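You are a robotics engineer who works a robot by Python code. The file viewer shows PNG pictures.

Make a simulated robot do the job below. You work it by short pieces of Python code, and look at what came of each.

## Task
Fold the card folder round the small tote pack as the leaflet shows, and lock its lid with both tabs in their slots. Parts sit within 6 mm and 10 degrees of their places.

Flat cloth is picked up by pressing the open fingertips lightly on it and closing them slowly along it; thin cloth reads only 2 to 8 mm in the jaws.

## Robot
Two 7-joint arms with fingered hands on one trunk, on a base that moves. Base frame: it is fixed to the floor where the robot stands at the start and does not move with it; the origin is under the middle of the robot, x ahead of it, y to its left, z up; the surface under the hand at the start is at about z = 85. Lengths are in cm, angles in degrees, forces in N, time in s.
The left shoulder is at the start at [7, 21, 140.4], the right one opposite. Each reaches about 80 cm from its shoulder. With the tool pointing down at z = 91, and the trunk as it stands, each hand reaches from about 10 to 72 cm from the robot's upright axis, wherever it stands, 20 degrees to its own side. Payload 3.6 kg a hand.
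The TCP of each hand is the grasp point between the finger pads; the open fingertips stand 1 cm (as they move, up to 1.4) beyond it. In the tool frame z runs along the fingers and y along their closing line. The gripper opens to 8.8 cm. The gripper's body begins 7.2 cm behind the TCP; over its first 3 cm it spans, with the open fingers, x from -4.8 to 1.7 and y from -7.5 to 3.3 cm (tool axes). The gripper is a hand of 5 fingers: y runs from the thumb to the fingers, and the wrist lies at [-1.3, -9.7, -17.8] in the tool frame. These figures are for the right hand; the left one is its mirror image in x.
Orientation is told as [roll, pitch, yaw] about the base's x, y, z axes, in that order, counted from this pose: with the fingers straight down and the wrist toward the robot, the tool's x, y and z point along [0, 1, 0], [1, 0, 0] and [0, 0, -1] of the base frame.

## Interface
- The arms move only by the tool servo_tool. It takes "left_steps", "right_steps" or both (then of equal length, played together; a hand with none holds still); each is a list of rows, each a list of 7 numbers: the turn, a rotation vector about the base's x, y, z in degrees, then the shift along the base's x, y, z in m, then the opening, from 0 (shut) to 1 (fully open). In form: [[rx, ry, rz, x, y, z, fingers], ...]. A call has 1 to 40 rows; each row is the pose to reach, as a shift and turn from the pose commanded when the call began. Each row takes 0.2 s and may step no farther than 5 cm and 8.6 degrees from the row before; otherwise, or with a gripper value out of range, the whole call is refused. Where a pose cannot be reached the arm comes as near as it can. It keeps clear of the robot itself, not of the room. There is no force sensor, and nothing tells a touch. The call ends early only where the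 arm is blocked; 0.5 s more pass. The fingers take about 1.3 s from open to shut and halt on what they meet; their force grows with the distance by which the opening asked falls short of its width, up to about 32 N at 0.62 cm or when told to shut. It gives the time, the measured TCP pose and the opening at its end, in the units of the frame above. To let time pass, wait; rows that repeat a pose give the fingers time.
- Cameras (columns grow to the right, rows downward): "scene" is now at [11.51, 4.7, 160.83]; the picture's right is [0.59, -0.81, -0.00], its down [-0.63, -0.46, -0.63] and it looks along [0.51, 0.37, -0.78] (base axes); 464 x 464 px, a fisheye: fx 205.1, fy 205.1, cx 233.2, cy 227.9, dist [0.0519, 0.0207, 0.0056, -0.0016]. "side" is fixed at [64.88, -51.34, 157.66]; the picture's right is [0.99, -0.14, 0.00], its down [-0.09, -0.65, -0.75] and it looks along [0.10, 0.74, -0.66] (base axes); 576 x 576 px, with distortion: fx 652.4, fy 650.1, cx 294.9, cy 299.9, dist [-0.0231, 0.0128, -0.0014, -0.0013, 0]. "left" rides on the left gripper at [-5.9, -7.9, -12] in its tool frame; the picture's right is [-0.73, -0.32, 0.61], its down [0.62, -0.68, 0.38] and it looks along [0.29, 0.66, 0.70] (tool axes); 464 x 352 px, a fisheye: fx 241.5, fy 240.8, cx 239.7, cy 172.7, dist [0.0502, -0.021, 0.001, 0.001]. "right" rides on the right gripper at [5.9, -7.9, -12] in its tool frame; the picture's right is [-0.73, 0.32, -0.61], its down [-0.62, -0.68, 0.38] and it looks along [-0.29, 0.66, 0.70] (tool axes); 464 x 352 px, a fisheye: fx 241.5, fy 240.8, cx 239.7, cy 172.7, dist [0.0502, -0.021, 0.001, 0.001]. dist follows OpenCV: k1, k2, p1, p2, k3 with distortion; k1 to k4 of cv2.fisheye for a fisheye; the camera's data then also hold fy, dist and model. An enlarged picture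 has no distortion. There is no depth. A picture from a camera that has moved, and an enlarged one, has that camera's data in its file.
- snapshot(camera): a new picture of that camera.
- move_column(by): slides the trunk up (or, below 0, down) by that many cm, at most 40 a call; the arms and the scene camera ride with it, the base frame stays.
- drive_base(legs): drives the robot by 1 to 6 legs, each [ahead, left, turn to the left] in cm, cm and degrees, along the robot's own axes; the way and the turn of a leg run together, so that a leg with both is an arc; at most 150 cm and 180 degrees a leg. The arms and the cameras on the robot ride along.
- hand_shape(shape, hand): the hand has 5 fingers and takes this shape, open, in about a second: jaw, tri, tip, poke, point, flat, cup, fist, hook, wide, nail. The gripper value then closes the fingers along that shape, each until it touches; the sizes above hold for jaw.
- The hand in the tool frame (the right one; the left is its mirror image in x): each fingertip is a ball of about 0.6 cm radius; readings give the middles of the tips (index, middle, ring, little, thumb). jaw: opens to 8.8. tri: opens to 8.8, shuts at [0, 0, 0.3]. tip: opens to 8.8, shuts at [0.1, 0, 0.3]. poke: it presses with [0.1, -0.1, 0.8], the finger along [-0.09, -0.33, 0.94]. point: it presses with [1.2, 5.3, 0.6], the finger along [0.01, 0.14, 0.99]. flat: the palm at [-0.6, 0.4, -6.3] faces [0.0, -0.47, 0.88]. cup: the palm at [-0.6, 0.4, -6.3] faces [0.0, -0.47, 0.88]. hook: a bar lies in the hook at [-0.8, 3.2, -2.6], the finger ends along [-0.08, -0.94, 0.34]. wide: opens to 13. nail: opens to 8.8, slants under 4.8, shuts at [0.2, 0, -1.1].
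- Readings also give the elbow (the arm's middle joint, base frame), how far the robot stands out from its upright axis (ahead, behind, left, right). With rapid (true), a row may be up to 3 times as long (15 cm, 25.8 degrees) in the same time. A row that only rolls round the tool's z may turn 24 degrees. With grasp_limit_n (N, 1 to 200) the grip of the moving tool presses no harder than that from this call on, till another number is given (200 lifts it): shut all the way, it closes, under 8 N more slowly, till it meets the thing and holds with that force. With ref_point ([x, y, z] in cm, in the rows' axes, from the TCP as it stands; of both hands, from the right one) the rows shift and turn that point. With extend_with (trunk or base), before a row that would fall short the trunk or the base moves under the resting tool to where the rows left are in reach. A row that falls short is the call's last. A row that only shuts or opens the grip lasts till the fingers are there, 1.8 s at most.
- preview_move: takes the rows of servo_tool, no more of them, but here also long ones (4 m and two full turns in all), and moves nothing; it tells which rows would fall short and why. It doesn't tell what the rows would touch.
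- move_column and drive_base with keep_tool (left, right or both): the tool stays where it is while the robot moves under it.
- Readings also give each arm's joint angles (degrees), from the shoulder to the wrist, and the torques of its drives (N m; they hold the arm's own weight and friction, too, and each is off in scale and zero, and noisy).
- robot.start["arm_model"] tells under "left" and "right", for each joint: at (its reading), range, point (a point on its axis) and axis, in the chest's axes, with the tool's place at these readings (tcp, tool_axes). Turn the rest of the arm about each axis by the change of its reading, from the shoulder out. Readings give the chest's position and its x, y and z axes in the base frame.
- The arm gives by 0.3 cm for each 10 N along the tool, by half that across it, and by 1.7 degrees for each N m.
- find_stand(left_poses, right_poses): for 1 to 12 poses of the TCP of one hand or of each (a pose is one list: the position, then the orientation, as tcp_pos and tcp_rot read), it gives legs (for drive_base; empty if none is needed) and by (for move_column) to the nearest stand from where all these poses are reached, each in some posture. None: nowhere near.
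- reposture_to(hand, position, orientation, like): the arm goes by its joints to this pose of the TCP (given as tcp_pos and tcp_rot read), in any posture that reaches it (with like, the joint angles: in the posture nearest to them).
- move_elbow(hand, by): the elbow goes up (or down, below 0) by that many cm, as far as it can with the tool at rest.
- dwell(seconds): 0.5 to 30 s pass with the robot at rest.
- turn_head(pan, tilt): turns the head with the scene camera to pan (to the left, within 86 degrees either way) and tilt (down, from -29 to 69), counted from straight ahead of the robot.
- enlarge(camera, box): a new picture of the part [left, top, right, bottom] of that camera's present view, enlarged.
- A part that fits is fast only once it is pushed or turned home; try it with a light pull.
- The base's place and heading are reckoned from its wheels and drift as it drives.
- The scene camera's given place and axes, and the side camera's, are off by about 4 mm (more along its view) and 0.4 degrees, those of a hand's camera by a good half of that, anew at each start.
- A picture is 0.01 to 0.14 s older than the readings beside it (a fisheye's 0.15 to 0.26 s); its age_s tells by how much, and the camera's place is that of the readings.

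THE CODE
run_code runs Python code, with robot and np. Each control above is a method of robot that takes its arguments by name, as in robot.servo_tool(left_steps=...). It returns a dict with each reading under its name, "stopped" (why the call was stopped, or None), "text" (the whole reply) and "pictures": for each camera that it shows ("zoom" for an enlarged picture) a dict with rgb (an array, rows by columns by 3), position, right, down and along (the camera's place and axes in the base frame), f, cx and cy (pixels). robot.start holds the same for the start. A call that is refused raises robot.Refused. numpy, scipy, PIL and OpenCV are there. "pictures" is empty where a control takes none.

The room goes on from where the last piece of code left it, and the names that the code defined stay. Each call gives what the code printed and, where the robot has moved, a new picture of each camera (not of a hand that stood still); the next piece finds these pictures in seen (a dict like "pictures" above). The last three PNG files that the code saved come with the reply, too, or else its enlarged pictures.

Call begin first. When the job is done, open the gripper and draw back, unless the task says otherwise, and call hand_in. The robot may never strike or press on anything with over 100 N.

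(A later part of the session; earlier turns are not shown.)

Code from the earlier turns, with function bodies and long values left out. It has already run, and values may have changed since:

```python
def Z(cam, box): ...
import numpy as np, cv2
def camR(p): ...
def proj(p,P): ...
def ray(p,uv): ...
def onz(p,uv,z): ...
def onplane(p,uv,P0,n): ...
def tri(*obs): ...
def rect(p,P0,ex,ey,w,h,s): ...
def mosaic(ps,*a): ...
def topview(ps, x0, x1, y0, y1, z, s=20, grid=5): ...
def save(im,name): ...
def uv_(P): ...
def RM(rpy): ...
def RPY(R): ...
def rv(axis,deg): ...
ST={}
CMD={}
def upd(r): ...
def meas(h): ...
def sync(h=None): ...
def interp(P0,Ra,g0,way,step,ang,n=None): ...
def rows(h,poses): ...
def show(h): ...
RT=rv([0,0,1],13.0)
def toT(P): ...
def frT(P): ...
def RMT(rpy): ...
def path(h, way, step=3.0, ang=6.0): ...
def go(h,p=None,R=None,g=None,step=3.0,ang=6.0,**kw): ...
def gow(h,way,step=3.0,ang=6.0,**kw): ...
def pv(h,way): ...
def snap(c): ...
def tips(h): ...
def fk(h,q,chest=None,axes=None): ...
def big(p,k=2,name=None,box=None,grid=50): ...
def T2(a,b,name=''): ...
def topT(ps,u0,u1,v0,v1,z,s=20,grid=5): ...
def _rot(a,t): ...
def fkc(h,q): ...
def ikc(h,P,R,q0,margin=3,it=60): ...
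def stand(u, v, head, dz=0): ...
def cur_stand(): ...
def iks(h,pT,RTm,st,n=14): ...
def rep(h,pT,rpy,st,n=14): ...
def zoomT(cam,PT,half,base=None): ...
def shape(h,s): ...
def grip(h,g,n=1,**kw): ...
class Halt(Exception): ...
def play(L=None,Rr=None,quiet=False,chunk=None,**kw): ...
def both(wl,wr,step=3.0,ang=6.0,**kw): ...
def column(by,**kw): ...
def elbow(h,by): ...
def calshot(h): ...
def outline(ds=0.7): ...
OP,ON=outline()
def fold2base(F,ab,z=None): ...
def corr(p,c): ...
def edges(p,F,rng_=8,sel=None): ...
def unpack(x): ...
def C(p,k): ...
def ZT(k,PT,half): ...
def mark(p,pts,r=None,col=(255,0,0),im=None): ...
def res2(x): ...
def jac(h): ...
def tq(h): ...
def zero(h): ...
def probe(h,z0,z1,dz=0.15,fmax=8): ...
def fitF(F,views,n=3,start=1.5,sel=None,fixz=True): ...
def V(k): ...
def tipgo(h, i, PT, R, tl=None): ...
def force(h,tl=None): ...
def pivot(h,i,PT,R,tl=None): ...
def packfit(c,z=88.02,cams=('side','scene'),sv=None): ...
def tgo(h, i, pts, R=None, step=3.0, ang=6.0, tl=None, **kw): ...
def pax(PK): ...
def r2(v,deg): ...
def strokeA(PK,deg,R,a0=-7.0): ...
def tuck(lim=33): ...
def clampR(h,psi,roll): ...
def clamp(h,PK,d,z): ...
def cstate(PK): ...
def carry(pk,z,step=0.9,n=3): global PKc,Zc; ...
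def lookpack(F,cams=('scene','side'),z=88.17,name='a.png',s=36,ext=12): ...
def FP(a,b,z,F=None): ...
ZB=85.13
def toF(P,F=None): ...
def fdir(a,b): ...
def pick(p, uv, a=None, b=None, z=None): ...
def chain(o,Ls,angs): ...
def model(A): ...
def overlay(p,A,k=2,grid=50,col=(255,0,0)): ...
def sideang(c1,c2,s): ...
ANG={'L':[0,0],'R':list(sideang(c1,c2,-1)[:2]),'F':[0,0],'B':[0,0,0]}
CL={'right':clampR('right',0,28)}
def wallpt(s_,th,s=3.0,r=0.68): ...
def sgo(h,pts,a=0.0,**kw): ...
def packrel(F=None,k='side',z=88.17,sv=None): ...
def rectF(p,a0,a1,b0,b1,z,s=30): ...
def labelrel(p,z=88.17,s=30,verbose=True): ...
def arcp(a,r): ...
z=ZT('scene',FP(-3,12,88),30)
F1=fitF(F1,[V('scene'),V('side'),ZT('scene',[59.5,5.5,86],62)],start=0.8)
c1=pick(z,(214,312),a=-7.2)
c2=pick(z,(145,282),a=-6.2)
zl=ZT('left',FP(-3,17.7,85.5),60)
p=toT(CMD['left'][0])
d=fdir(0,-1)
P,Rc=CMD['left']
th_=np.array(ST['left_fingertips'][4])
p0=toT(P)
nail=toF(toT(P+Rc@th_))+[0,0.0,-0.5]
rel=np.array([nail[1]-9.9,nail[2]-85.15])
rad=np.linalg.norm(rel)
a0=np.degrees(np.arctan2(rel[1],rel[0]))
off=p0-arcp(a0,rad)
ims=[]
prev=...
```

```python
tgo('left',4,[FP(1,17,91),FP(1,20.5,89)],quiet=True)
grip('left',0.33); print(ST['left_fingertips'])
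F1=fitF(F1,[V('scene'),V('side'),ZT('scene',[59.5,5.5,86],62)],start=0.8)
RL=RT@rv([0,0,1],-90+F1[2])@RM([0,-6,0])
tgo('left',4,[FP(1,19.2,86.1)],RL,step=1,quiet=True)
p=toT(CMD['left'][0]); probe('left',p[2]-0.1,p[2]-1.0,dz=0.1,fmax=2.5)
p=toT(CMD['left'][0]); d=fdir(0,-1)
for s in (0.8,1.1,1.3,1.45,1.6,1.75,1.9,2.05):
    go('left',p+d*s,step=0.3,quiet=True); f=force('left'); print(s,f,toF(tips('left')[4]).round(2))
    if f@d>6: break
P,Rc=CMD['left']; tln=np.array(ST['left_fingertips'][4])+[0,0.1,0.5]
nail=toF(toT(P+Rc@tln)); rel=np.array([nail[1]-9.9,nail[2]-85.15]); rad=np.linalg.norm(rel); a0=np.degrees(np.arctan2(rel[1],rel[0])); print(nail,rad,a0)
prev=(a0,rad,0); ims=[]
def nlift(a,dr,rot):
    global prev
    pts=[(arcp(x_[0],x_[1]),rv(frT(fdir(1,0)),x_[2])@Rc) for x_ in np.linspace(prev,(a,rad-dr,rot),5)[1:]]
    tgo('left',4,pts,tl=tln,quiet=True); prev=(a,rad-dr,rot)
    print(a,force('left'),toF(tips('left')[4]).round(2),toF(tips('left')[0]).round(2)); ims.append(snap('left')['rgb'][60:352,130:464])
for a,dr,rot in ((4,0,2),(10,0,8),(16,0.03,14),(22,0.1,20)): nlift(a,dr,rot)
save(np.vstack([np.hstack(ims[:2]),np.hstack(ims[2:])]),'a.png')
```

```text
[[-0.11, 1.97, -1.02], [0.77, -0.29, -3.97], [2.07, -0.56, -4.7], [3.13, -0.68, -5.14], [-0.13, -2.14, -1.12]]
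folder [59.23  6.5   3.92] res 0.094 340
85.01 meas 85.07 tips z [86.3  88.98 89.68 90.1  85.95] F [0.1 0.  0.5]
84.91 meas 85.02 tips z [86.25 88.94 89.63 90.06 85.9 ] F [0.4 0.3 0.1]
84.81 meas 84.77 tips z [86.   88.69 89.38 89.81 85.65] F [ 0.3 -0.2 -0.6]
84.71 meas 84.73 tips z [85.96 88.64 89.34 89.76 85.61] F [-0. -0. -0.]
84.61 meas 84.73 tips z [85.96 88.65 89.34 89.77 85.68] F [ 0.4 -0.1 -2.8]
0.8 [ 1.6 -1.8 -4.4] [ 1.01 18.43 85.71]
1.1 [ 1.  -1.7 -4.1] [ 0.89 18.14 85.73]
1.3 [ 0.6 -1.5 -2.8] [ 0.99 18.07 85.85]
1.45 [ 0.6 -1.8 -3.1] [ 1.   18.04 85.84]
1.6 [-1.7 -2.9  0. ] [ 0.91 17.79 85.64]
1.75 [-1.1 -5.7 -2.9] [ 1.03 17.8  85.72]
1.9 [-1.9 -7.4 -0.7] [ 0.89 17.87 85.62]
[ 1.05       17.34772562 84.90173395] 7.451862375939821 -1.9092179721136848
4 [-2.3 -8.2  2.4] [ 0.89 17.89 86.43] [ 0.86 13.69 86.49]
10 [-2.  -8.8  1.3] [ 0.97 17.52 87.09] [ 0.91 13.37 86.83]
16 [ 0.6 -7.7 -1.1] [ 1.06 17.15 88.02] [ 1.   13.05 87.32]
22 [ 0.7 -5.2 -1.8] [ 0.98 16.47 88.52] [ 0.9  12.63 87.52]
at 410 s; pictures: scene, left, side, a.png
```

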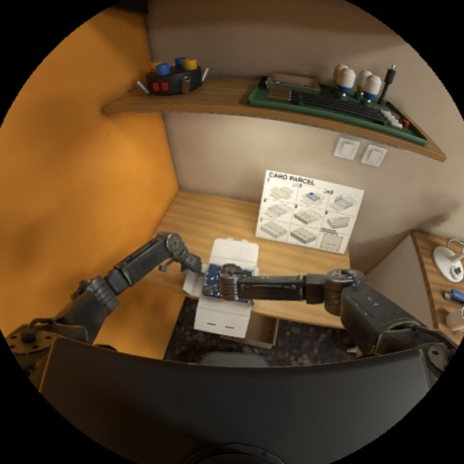

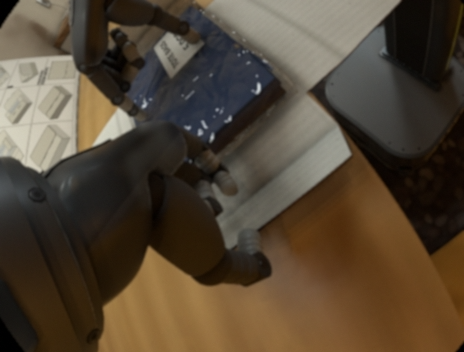

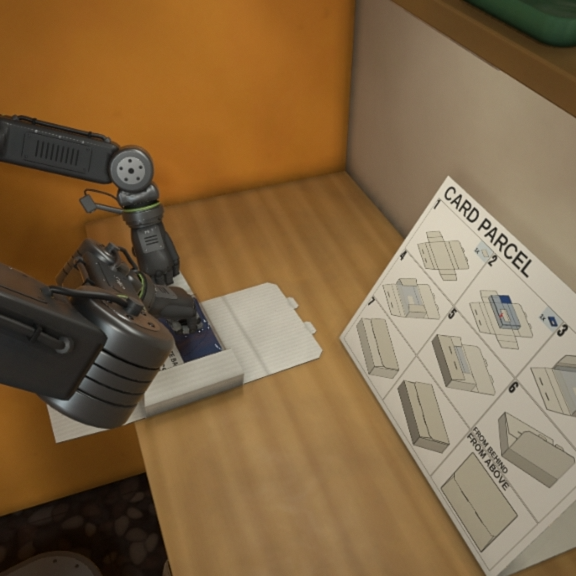

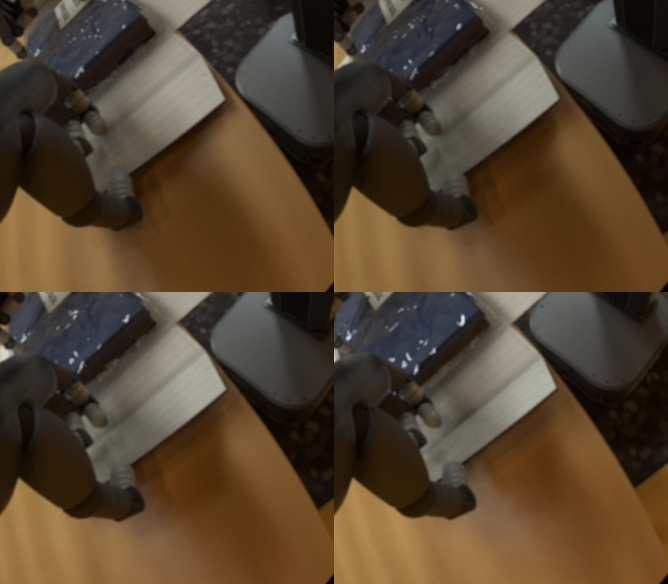

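```python
ims=[]
for a,dr,rot in ((28,0.15,24),(34,0.2,27),(40,0.25,30),(46,0.3,32)): nlift(a,dr,rot)
save(np.vstack([np.hstack(ims[:2]),np.hstack(ims[2:])]),'a.png')
z=ZT('scene',FP(-3,12,88),30); save(big(z,2),'b.png')
```

```text
28 [ 0.6 -2.8  0.1] [ 0.94 16.02 89.19] [ 0.9  12.18 87.82]
34 [ 1.3 -3.  -0.4] [ 0.8  15.59 89.77] [ 0.78 11.85 88.25]
40 [ 1.5 -2.6 -0.5] [ 0.95 15.11 90.3 ] [ 0.92 11.45 88.59]
46 [ 3.7 -1.9 -0.3] [ 0.92 14.53 90.81] [ 1.   10.87 89.02]
at 415 s; pictures: scene, left, side, a.png, b.png
```

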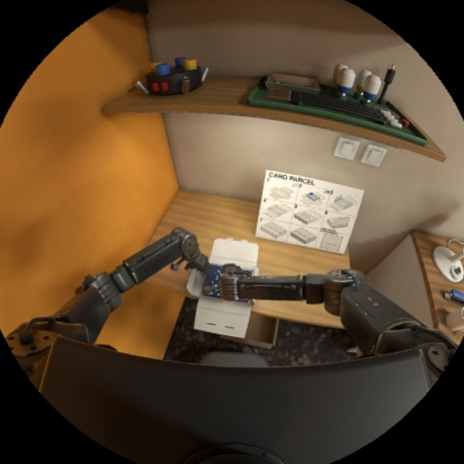

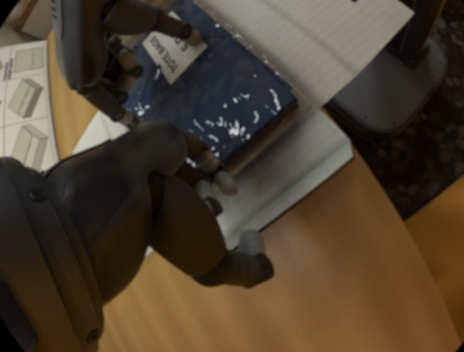

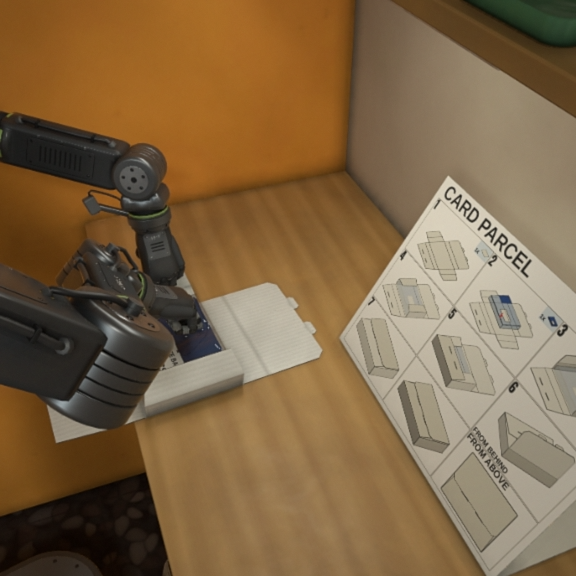

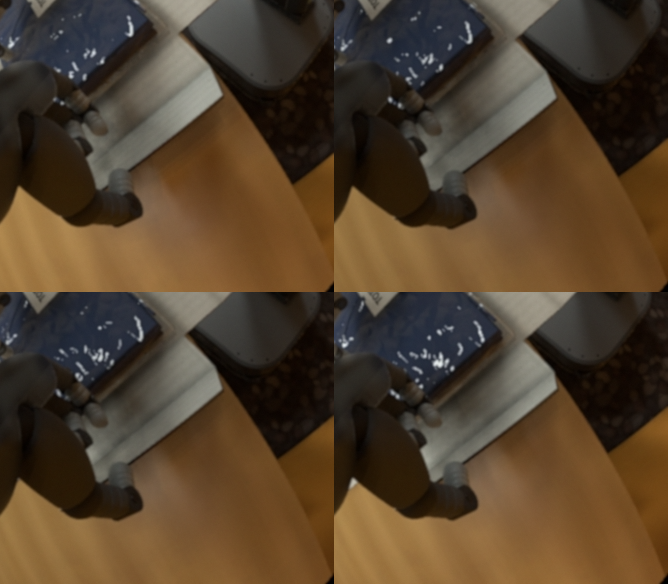

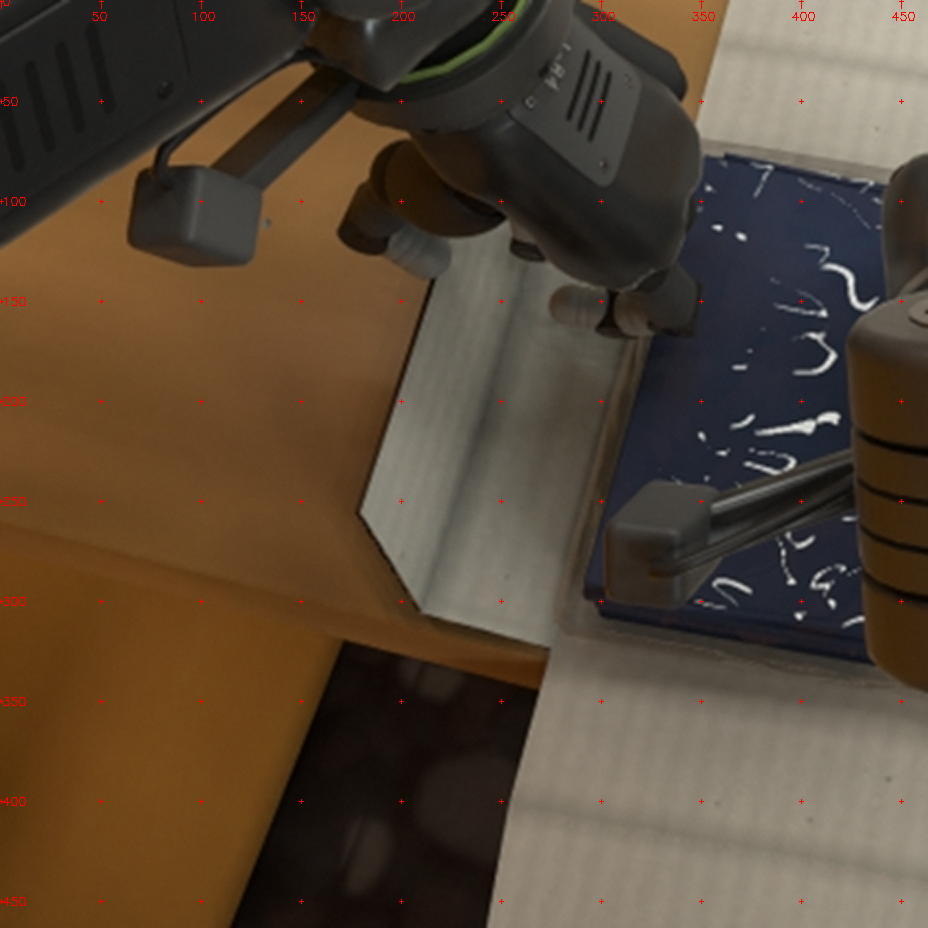

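```python
c1=pick(z,(210,306),a=-7.2); c2=pick(z,(179,257),a=-6.2); print(c1,c2,sideang(c1,c2,1))
t=toF(tips('left')[4])
tgo('left',4,[FP(t[0],t[1]+1.2,t[2]+0.6),(FP(t[0],t[1]+3,t[2]+3),RL)],step=0.7,ang=4,quiet=True)
for yw in (-60,-30):
    tgo('left',4,[(FP(0,19,93),RT@rv([0,0,1],yw)@RM([0,-6,0]))],ang=5)
go('left',FP(0,21,93),RMT([-10,0,4]))
shape('left','tip'); grip('left',0.85)
F1=fitF(F1,[V('scene'),V('side'),ZT('scene',[59.5,5.5,86],62)],start=0.8)
z=ZT('scene',FP(-3,12,88),30); save(big(z,2),'b.png')
```

```text
[-7.2  13.18 86.07] [-6.2  14.44 89.9 ] (np.float64(16.0), np.float64(55.8), np.float64(3.41), np.float64(4.03))
left T [58.85 23.65 92.18] err [-0.21  0.1   0.08] 0.1deg gap 2.89 elbowT [ 25.8  35.  117.2] q [17.3, 38.1, -32.9, 79.2, 83.2, -56.6, -70.4]
left T [59.69 24.22 92.31] err [-0.17 -0.15  0.21] 0.3deg gap 2.89 elbowT [ 21.4  30.3 113.2] q [2.9, 27.9, -14.1, 90.3, 53.7, -50.2, -39.3]
left T [57.6  27.45 93.04] err [-0.19 -0.    0.04] 0.3deg gap 2.89 elbowT [ 19.   26.6 111.4] q [-4.0, 20.5, -2.0, 98.1, 32.5, -56.2, -3.0]
folder [59.22  6.46  4.  ] res 0.080 341
at 429 s; pictures: scene, right, left, side, b.png
```

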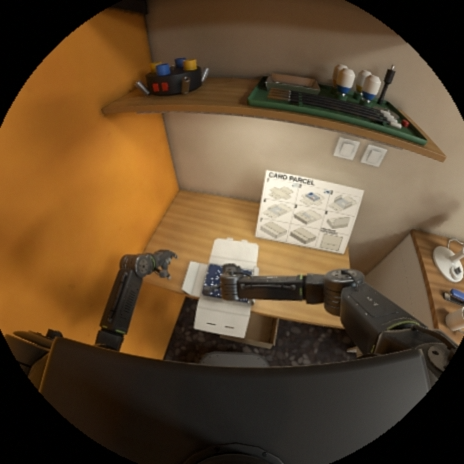

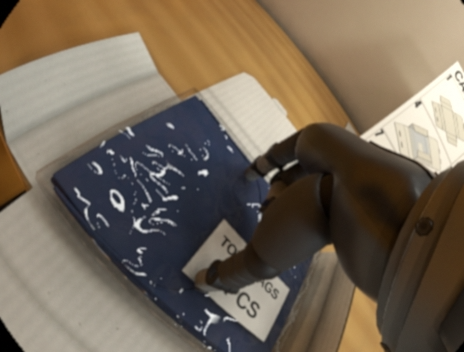

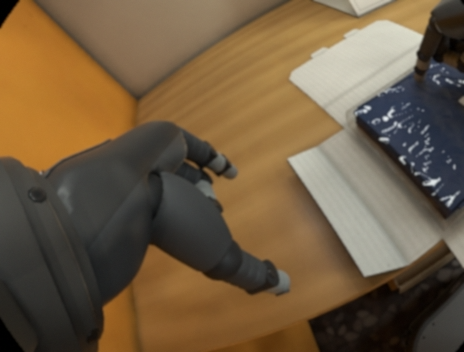

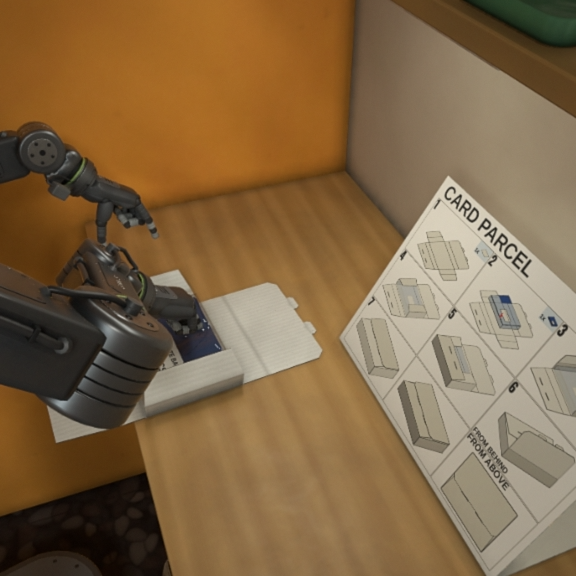

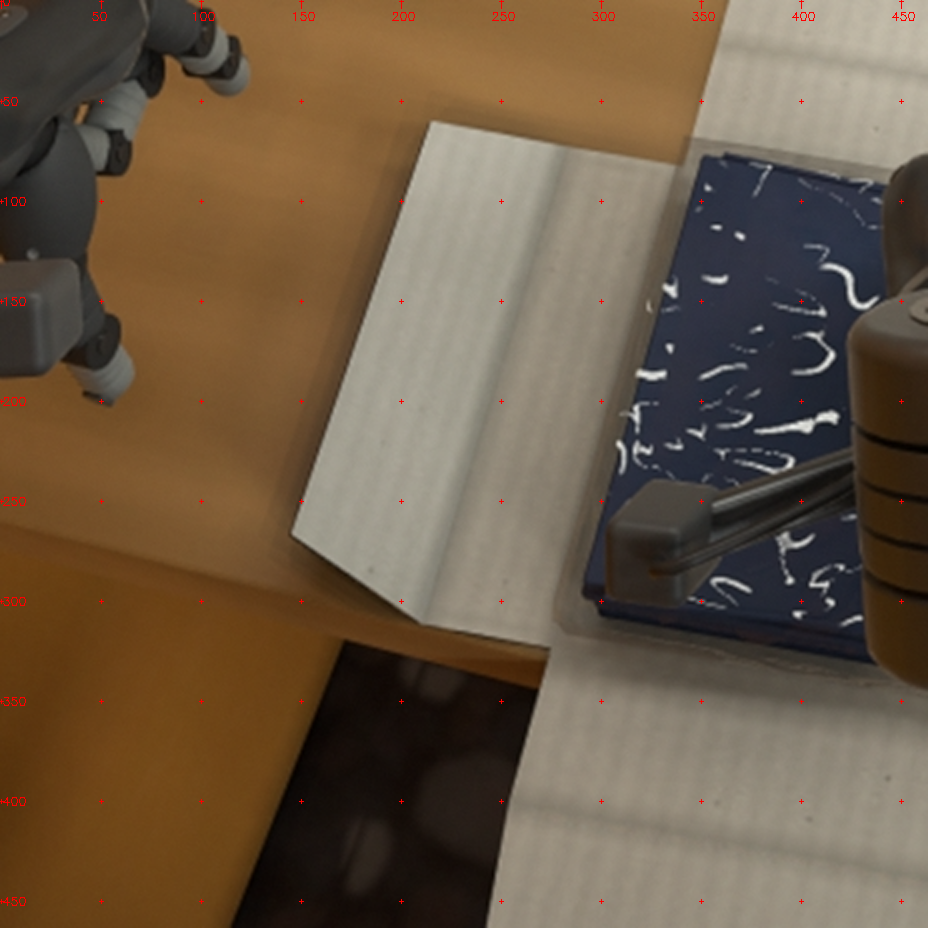

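```python
c1=pick(z,(211,311),a=-7.2); c2=pick(z,(145,267),a=-6.2); print(c1,c2,sideang(c1,c2,1))
CL['left']=clampR('left',0,-30)
sgo('left',[(20,89),(19,85.95)],step=1.5); zero('left')
sgo('left',[(16.2,85.95),(15.2,86.6),(14.4,87.0),(13.4,86.9)],step=0.5); print(force('left')); i1=snap('right')['rgb']
sgo('left',[wallpt(1,t) for t in (50,60,70,80,90,96)],step=0.4); print(force('left'),toF(tips('left')[0]).round(2),toF(tips('left')[4]).round(2))
z=ZT('scene',FP(-3,10,88),30); save(overlay(z,{**ANG,'L':[96,35]}),'a.png')
```

```text
[-7.2  13.33 85.24] [-6.2  16.88 87.44] (np.float64(1.8), np.float64(30.0), np.float64(3.43), np.float64(4.18))
left T [57.76 25.55 86.23] err [-0.14 -0.03  0.02] 0.4deg gap 7.46 elbowT [ 21.4  26.3 111.3] q [0.5, 18.5, -0.8, 73.2, 64.5, -46.9, -25.3]
left T [58.08 20.1  87.17] err [-0.21  0.11  0.01] 0.3deg gap 7.65 elbowT [ 19.9  23.6 110.8] q [-2.6, 14.5, -3.8, 81.2, 54.6, -45.5, -15.7]
[ 2.1 -5.  -2.1]
left T [58.49 16.85 88.6 ] err [-0.02 -0.01  0.16] 0.3deg gap 7.65 elbowT [ 19.3  22.7 110.2] q [-3.8, 13.4, -7.5, 86.6, 48.1, -45.0, -7.4]
[ 2.7 -3.6 -2.1] [ 4.1  10.28 88.35] [-4.06 10.28 88.23]
at 438 s; pictures: scene, right, left, side, a.png
```

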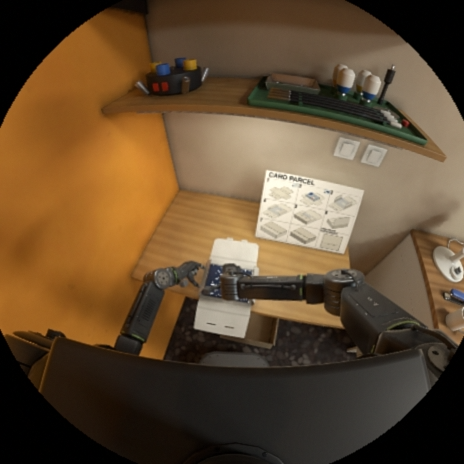

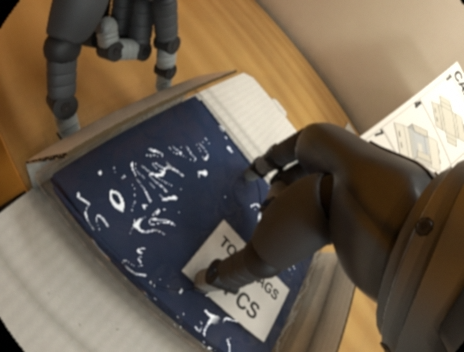

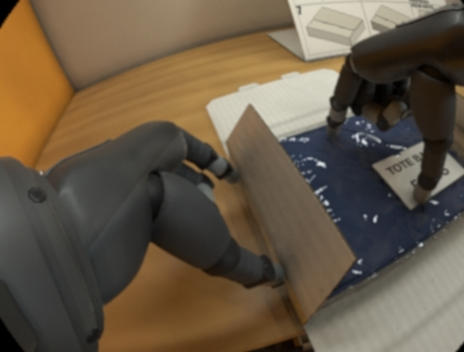

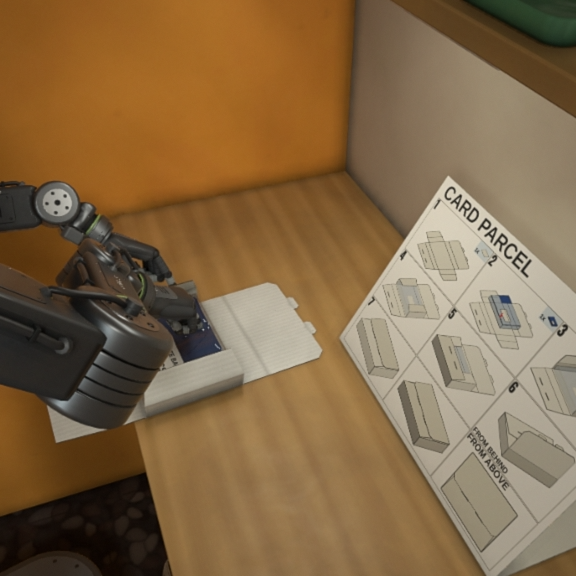

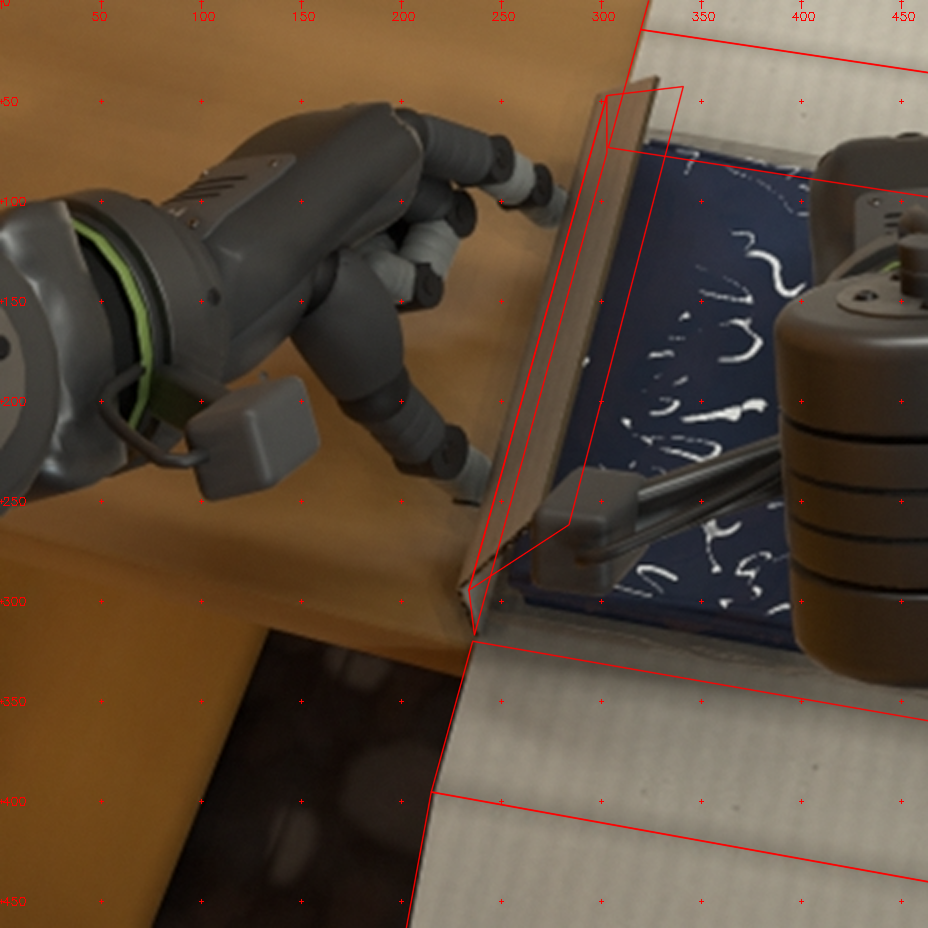

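```python
sgo('left',[wallpt(1,80),wallpt(1,65),(13.3,87.4)],step=0.5,quiet=True)
p=toT(CMD['right'][0]); go('right',p+[0,0,1.2],step=0.3,quiet=True); go('right',p+[0,0,8],quiet=True)
grip('right',0.85); CL['right']=clampR('right',0,28)
sgo('right',[(-16,96.5),(-15,87)]); 
F1=fitF(F1,[V('scene'),V('side'),ZT('scene',[59.5,5.5,86],62)],start=0.8)
print(labelrel(ZT('scene',FP(-2,-3.5,88),24)))
sgo('right',[(-13,86.3)],step=0.7); zero('right'); zero('left')
sgo('right',[wallpt(-1,76,s=1.5)],step=0.4); print(force('right'))
z=ZT('scene',FP(-2,0,88),45); save(overlay(z,{**ANG,'L':[58,25]}),'a.png')
```

```text
right T [60.16 -8.57 87.27] err [-0.09  0.06 -0.02] 0.2deg gap 7.69 elbowT [ 43.5 -41.8 119.2] q [27.5, 43.8, -84.5, 95.4, -17.1, -34.8, 120.9]
folder [59.22  6.5   4.02] res 0.046 310
pack offset [ 0.    0.11 -0.31] score 1160
[ 0.00279008  0.10573653 -0.31481772]
right T [59.89 -6.79 86.59] err [-0.23 -0.19  0.  ] 0.2deg gap 7.69 elbowT [ 43.9 -40.3 118.2] q [28.3, 40.5, -85.7, 93.2, -17.3, -36.2, 121.4]
right T [59.99 -4.6  86.93] err [ 0.02 -0.07  0.22] 0.2deg gap 7.25 elbowT [ 44.5 -38.5 117.4] q [28.9, 37.6, -85.7, 92.7, -15.6, -38.4, 119.6]
[0.2 1.  0. ]
at 450 s; pictures: scene, right, left, side, a.png
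```

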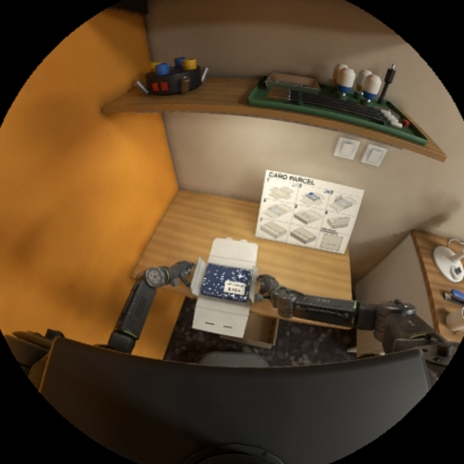

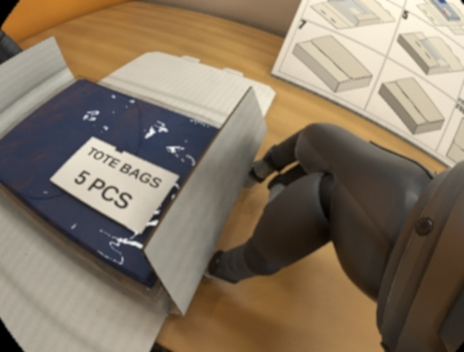

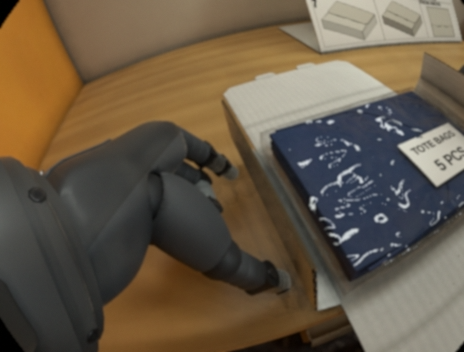

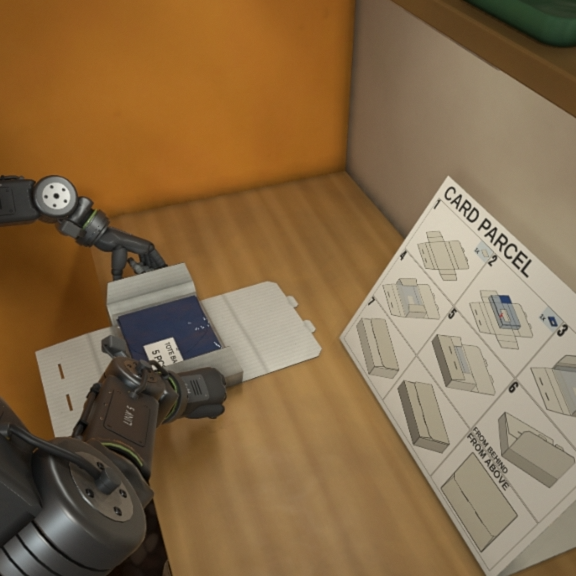

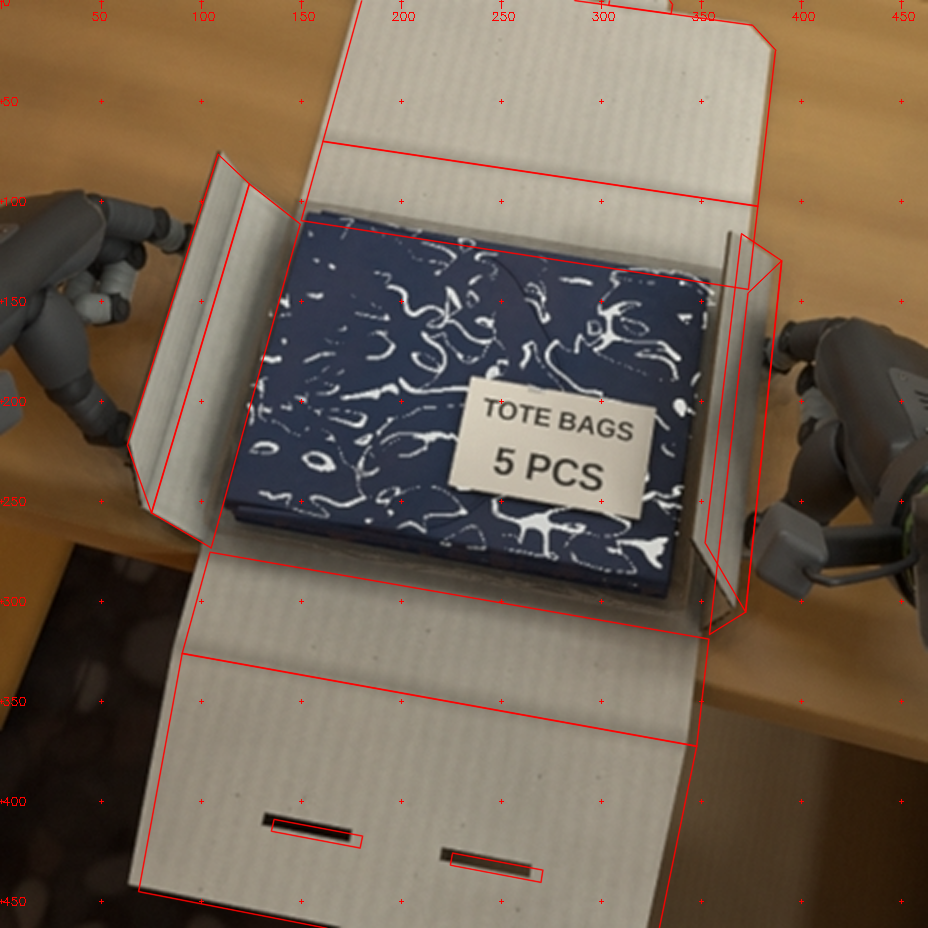

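```python
sgo('left',[wallpt(1,60,s=2.8),wallpt(1,75,s=2.8),wallpt(1,90,s=2.7)],step=0.5,quiet=True); print(force('left'),force('right'))
b0,z0=wallpt(1,90,s=2.7)
for k in range(1,9):
    sgo('left',[(b0-0.25*k,z0-0.02*k)],quiet=True); f=force('left'); print(k,f,force('right'),toF(tips('left')[0]).round(2))
    if -f[1]>11: break
F2=fitF(F1,[V('scene'),V('side'),ZT('scene',[59.5,5.5,86],62)],start=0.8); F1=F2
z=ZT('scene',FP(-2,0,88),45); save(overlay(z,{**ANG,'L':[108,22]}),'a.png')
```

```text
[ 0.9 -1.9  0.2] [-0.2  1.5  0.1]
1 [-0.1 -2.   0.3] [0.  1.5 0.1] [ 4.25 10.42 87.85]
2 [ 0.6 -2.6  0.5] [ 0.6  2.6 -0.9] [ 4.29 10.18 87.91]
3 [ 0.2 -2.6  1.2] [-1.1  0.9  1.6] [ 4.35  9.95 87.83]
4 [-0.6 -2.6  0.2] [ 1.1  3.3 -1.4] [ 4.28  9.79 87.8 ]
5 [ 0.4 -3.8  1.2] [-1.6  1.9  1.8] [ 4.25  9.52 87.91]
6 [ 0.6 -5.2 -0.6] [-0.9  3.4  1.3] [ 4.41  9.43 87.98]
7 [ 0.3 -7.4  0.7] [-1.   5.7  0.7] [ 4.4   9.39 87.64]
8 [-1.6 -9.8  2.3] [-0.5  9.9 -1.7] [ 4.27  9.04 87.87]
folder [59.36  5.98  4.22] res 0.061 287
at 458 s; pictures: scene, left, side, a.png
```

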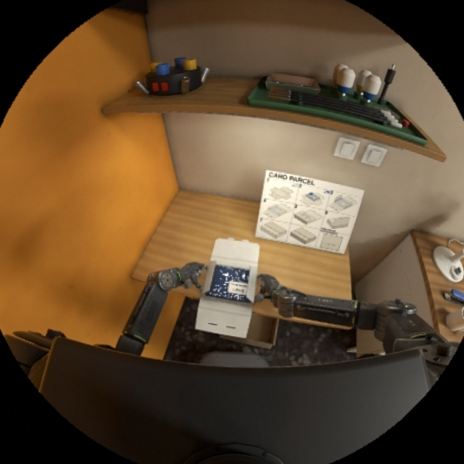

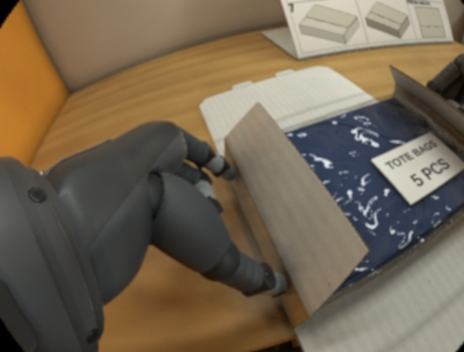

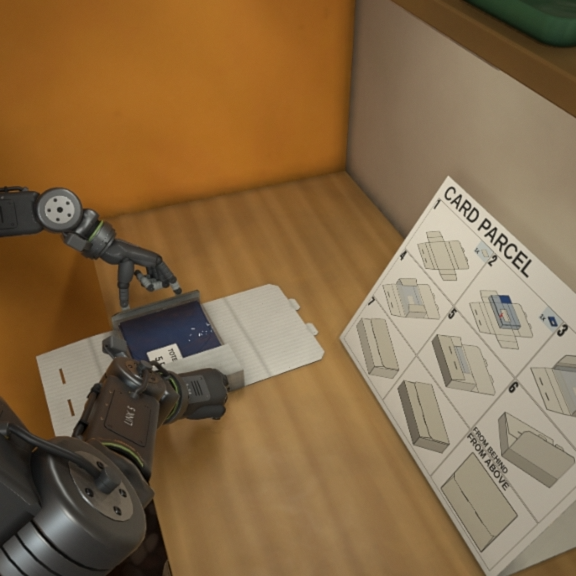

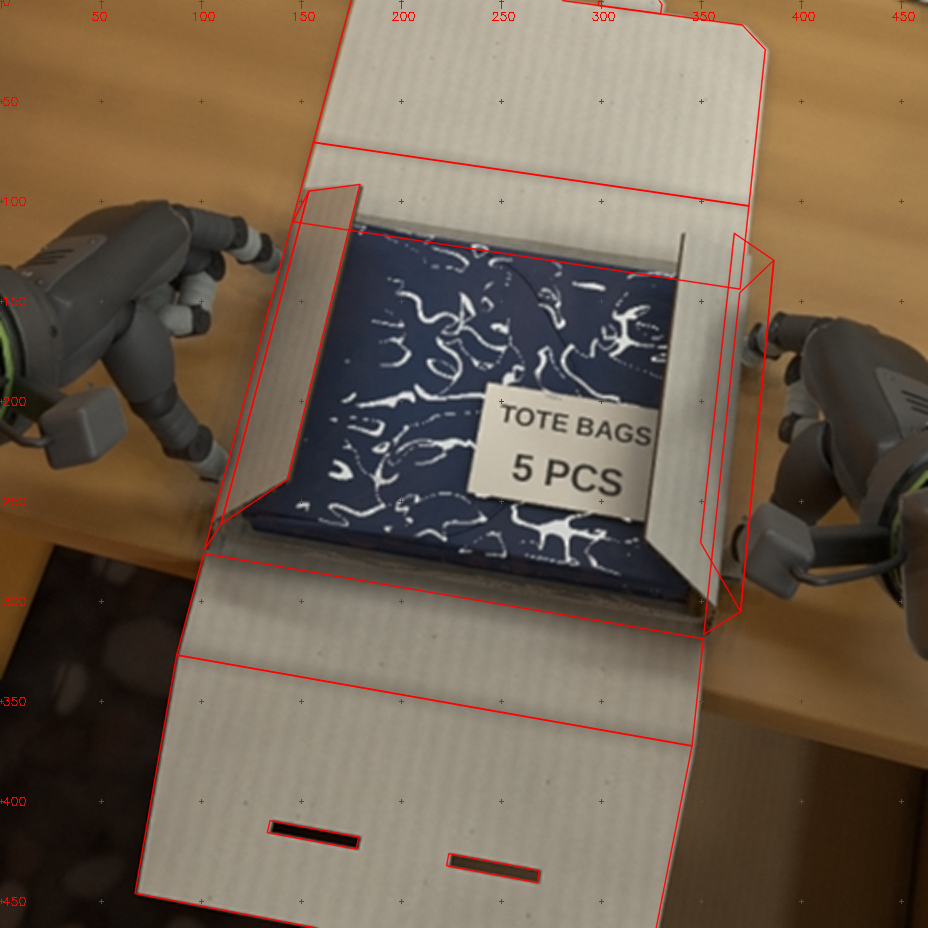

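```python
def sboth(pl,pr,al=0,ar=0,**kw):
    w={}
    for h,pts,a in(('left',pl,al),('right',pr,ar)):
        R=rv([0,0,1],F1[2])@CL[h][0]; w[h]=[(tipgo(h,0,FP(a,b,z),R,CL[h][1]),R,None) for b,z in pts]
    return both(w['left'],w['right'],**kw)
sboth([(10.6,87.8),(11.6,87.8),(11.6,87.8),(10.6,87.85),(10.15,87.85)],[(-11.0,86.7),(-12,87.0),(-11.7,87.8),(-10.6,87.85),(-10.0,87.85)],step=0.3); print(force('left'),force('right'))
z=ZT('scene',FP(-2,0,88),45); i1=overlay(z,{**ANG,'L':[98,22],'R':[98,44]})
sboth([(11,87.8),(12.5,87.8),(16,89),(19,93)],[(-11,87.8),(-12.5,87.8),(-16,89),(-19,93)],step=0.6)
F1=fitF(F1,[V('scene'),V('side'),ZT('scene',[59.5,5.5,86],62)],start=0.8)
labelrel(ZT('scene',FP(-2,-3.5,88),24))
z=ZT('scene',FP(-2,0,88),45); save(np.hstack([i1,overlay(z,{**ANG,'L':[70,22],'R':[72,44]})]),'a.png')
```

```text
left T [58.72 16.3  88.32] err [0.1  0.03 0.21] 0.5deg gap 7.78 elbowT [ 19.6  23.  110.3] q [-3.5, 14.4, -9.5, 86.1, 48.2, -43.4, -6.1]
right T [60.02 -4.33 88.4 ] err [-0.06 -0.21  0.26] 0.2deg gap 7.58 elbowT [ 44.9 -38.9 118.2] q [30.4, 38.6, -86.4, 95.9, -13.5, -40.6, 118.5]
[ 0.1 -1.4  0.2] [-0.4  1.8  1.4]
left T [57.82 24.95 93.28] err [-0.14 -0.15  0.02] 0.4deg gap 7.54 elbowT [ 18.6  29.  112.2] q [-3.7, 25.4, -3.4, 91.5, 59.5, -50.7, -6.6]
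right T [ 60.66 -13.06  93.33] err [-0.09  0.04  0.04] 0.2deg gap 7.53 elbowT [ 43.6 -46.8 124.3] q [31.9, 56.8, -85.3, 109.6, -9.8, -36.0, 117.4]
folder [59.44  6.22  3.8 ] res 0.085 312
pack offset [ 0.01 -0.06  0.02] score 1142
at 468 s; pictures: scene, right, left, side, a.png
```

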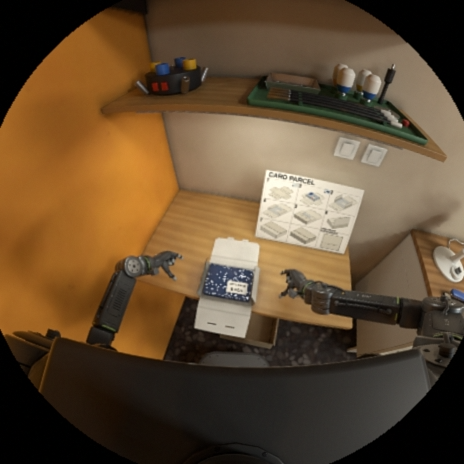

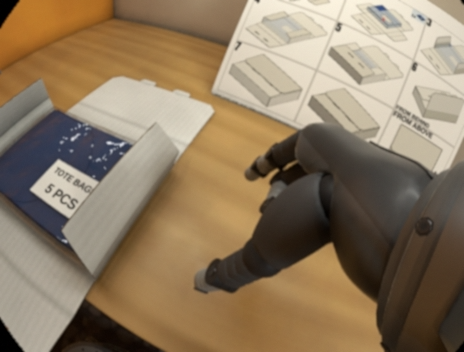

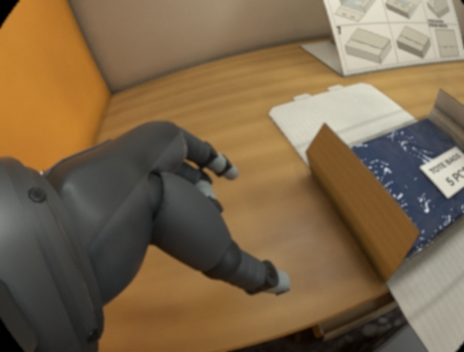

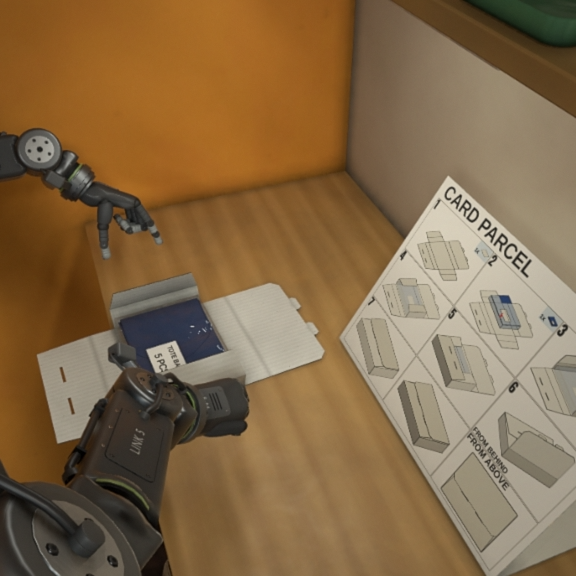

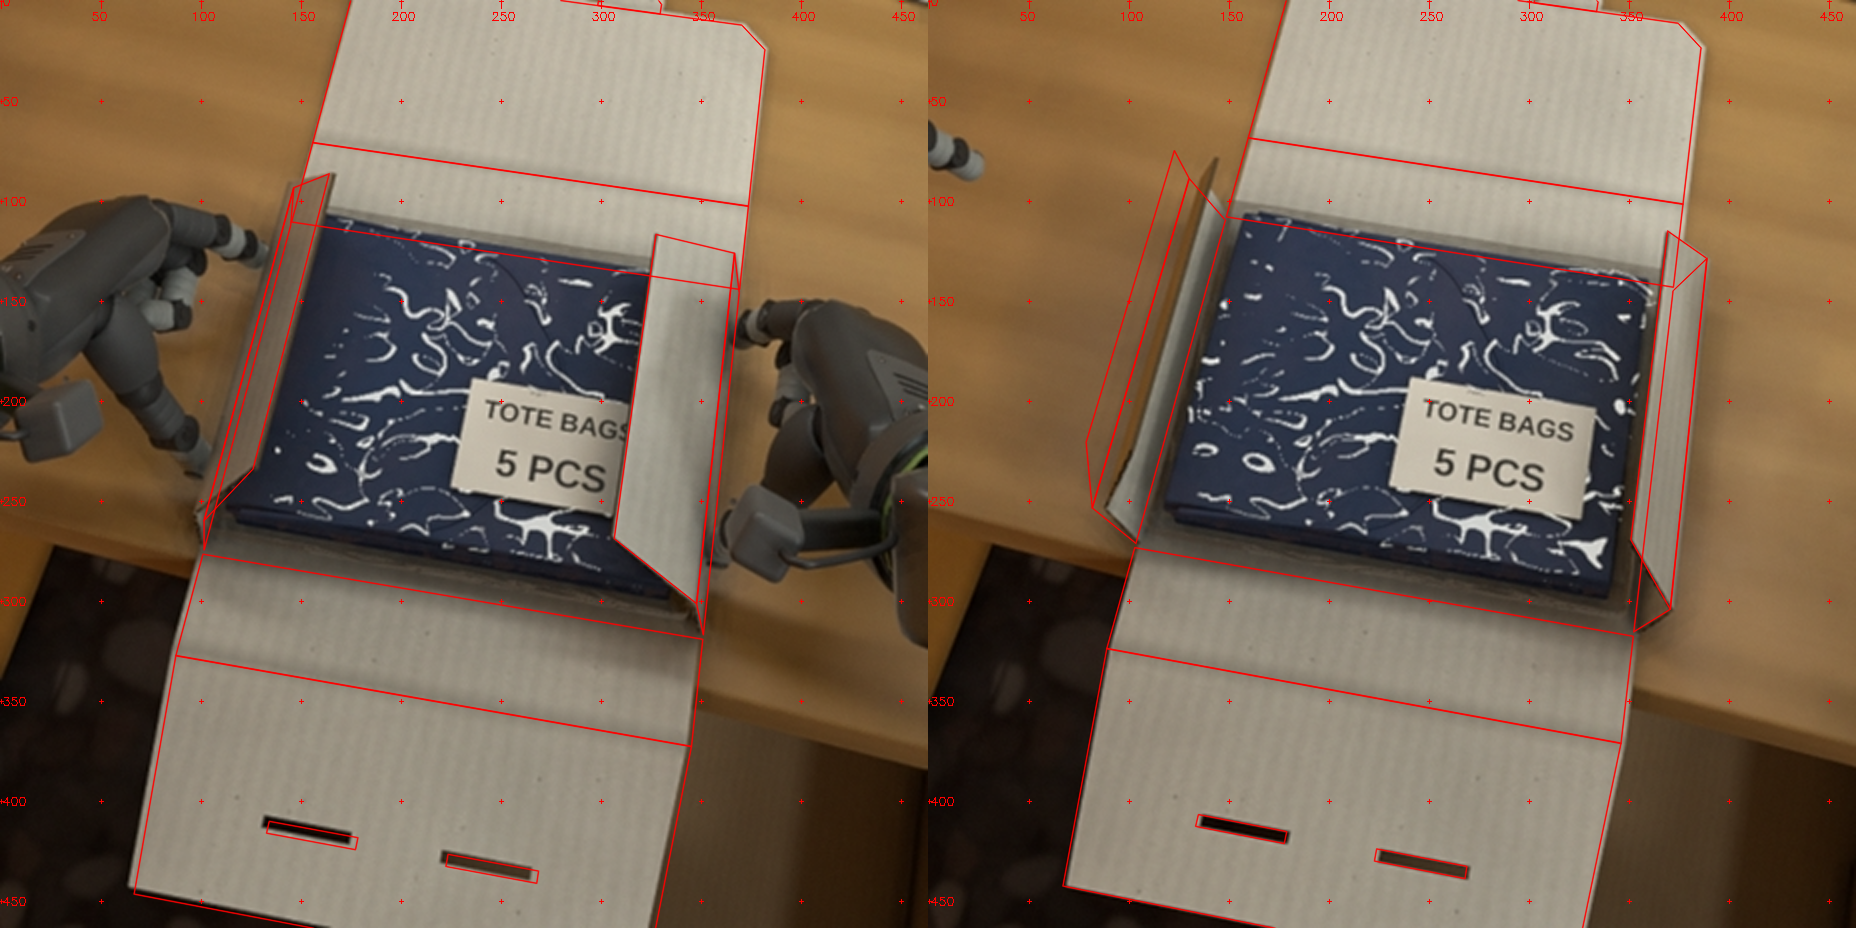

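```python
SELFB=(np.abs(OP[:,0])>7.6); SELB=OP[:,0]>7.6
def refit(sel,start=1.0):
    global F1
    F1=fitF(F1,[V('scene'),V('side'),ZT('scene',FP(0,0,86),64),ZT('side',FP(13,0,85),70)],start=start,sel=sel)
refit(SELFB)
def flappt(o,L1,t1,phi,s,r=0.68):
    c=np.array([o+L1*np.cos(np.radians(t1)),ZB+L1*np.sin(np.radians(t1))]); p=np.radians(phi)
    return c+s*np.array([np.cos(p),np.sin(p)])+r*np.array([np.sin(p),-np.cos(p)])
def sidepath(sg,t1a,t1b,ph0,ph1,n=10,s0=3.5):
    out=[]
    for k in np.linspace(0,1,n):
        ph=ph0+(ph1-ph0)*k; q=flappt(9.9,3.62,t1a+(t1b-t1a)*k,ph,s0-0.6*np.radians(ph-ph0)); out.append((sg*q[0],q[1]))
    return out
PL=sidepath(1,79,74,101,189); PR=sidepath(-1,72,74,116,189); print(np.round(PL,2),np.round(PR,2))
sboth([(14,93),(PL[0][0]+0.6,PL[0][1])],[(-14,93),(PR[0][0]-0.6,PR[0][1])],step=1.5); zero('left'); zero('right')
sboth(PL,PR,step=0.5); print(force('left'),force('right'))
z=ZT('scene',FP(-2,0,88),45); save(overlay(z,{**ANG,'L':[74,114],'R':[74,114]}),'a.png')
```

```text
folder [59.44  6.18  3.76] res 0.079 334
[[10.59 92.25]
 [10.06 92.09]
 [ 9.57 91.85]
 [ 9.15 91.54]
 [ 8.79 91.16]
 [ 8.52 90.73]
 [ 8.33 90.28]
 [ 8.22 89.81]
 [ 8.19 89.34]
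 [ 8.24 88.88]] [[-10.1   92.02]
 [ -9.65  91.79]
 [ -9.26  91.5 ]
 [ -8.91  91.18]
 [ -8.63  90.82]
 [ -8.4   90.44]
 [ -8.23  90.04]
 [ -8.13  89.64]
 [ -8.08  89.24]
 [ -8.09  88.85]]
left T [58.76 17.45 92.54] err [ 0.04 -0.06  0.03] 0.3deg gap 7.54 elbowT [ 18.9  25.  110.8] q [-4.3, 18.0, -8.9, 95.3, 46.3, -48.9, 1.6]
right T [60.35 -4.71 92.27] err [ 0.21 -0.08 -0.03] 0.3deg gap 7.53 elbowT [ 45.9 -40.7 120.1] q [34.0, 42.7, -87.2, 104.5, -8.2, -45.0, 115.8]
left T [58.76 14.65 89.5 ] err [-0.15  0.07  0.36] 0.6deg gap 7.55 elbowT [ 19.5  23.1 110.5] q [-3.8, 14.4, -11.9, 89.6, 44.1, -44.0, 0.0]
right T [59.85 -2.18 89.51] err [-0.11 -0.16  0.37] 0.4deg gap 7.47 elbowT [ 45.8 -37.7 118.2] q [32.1, 36.0, -87.2, 96.8, -11.0, -43.9, 117.1]
[-2.   1.2 -6.6] [-1.3  0.6 -4.5]
at 473 s; pictures: scene, right, left, side, a.png
```

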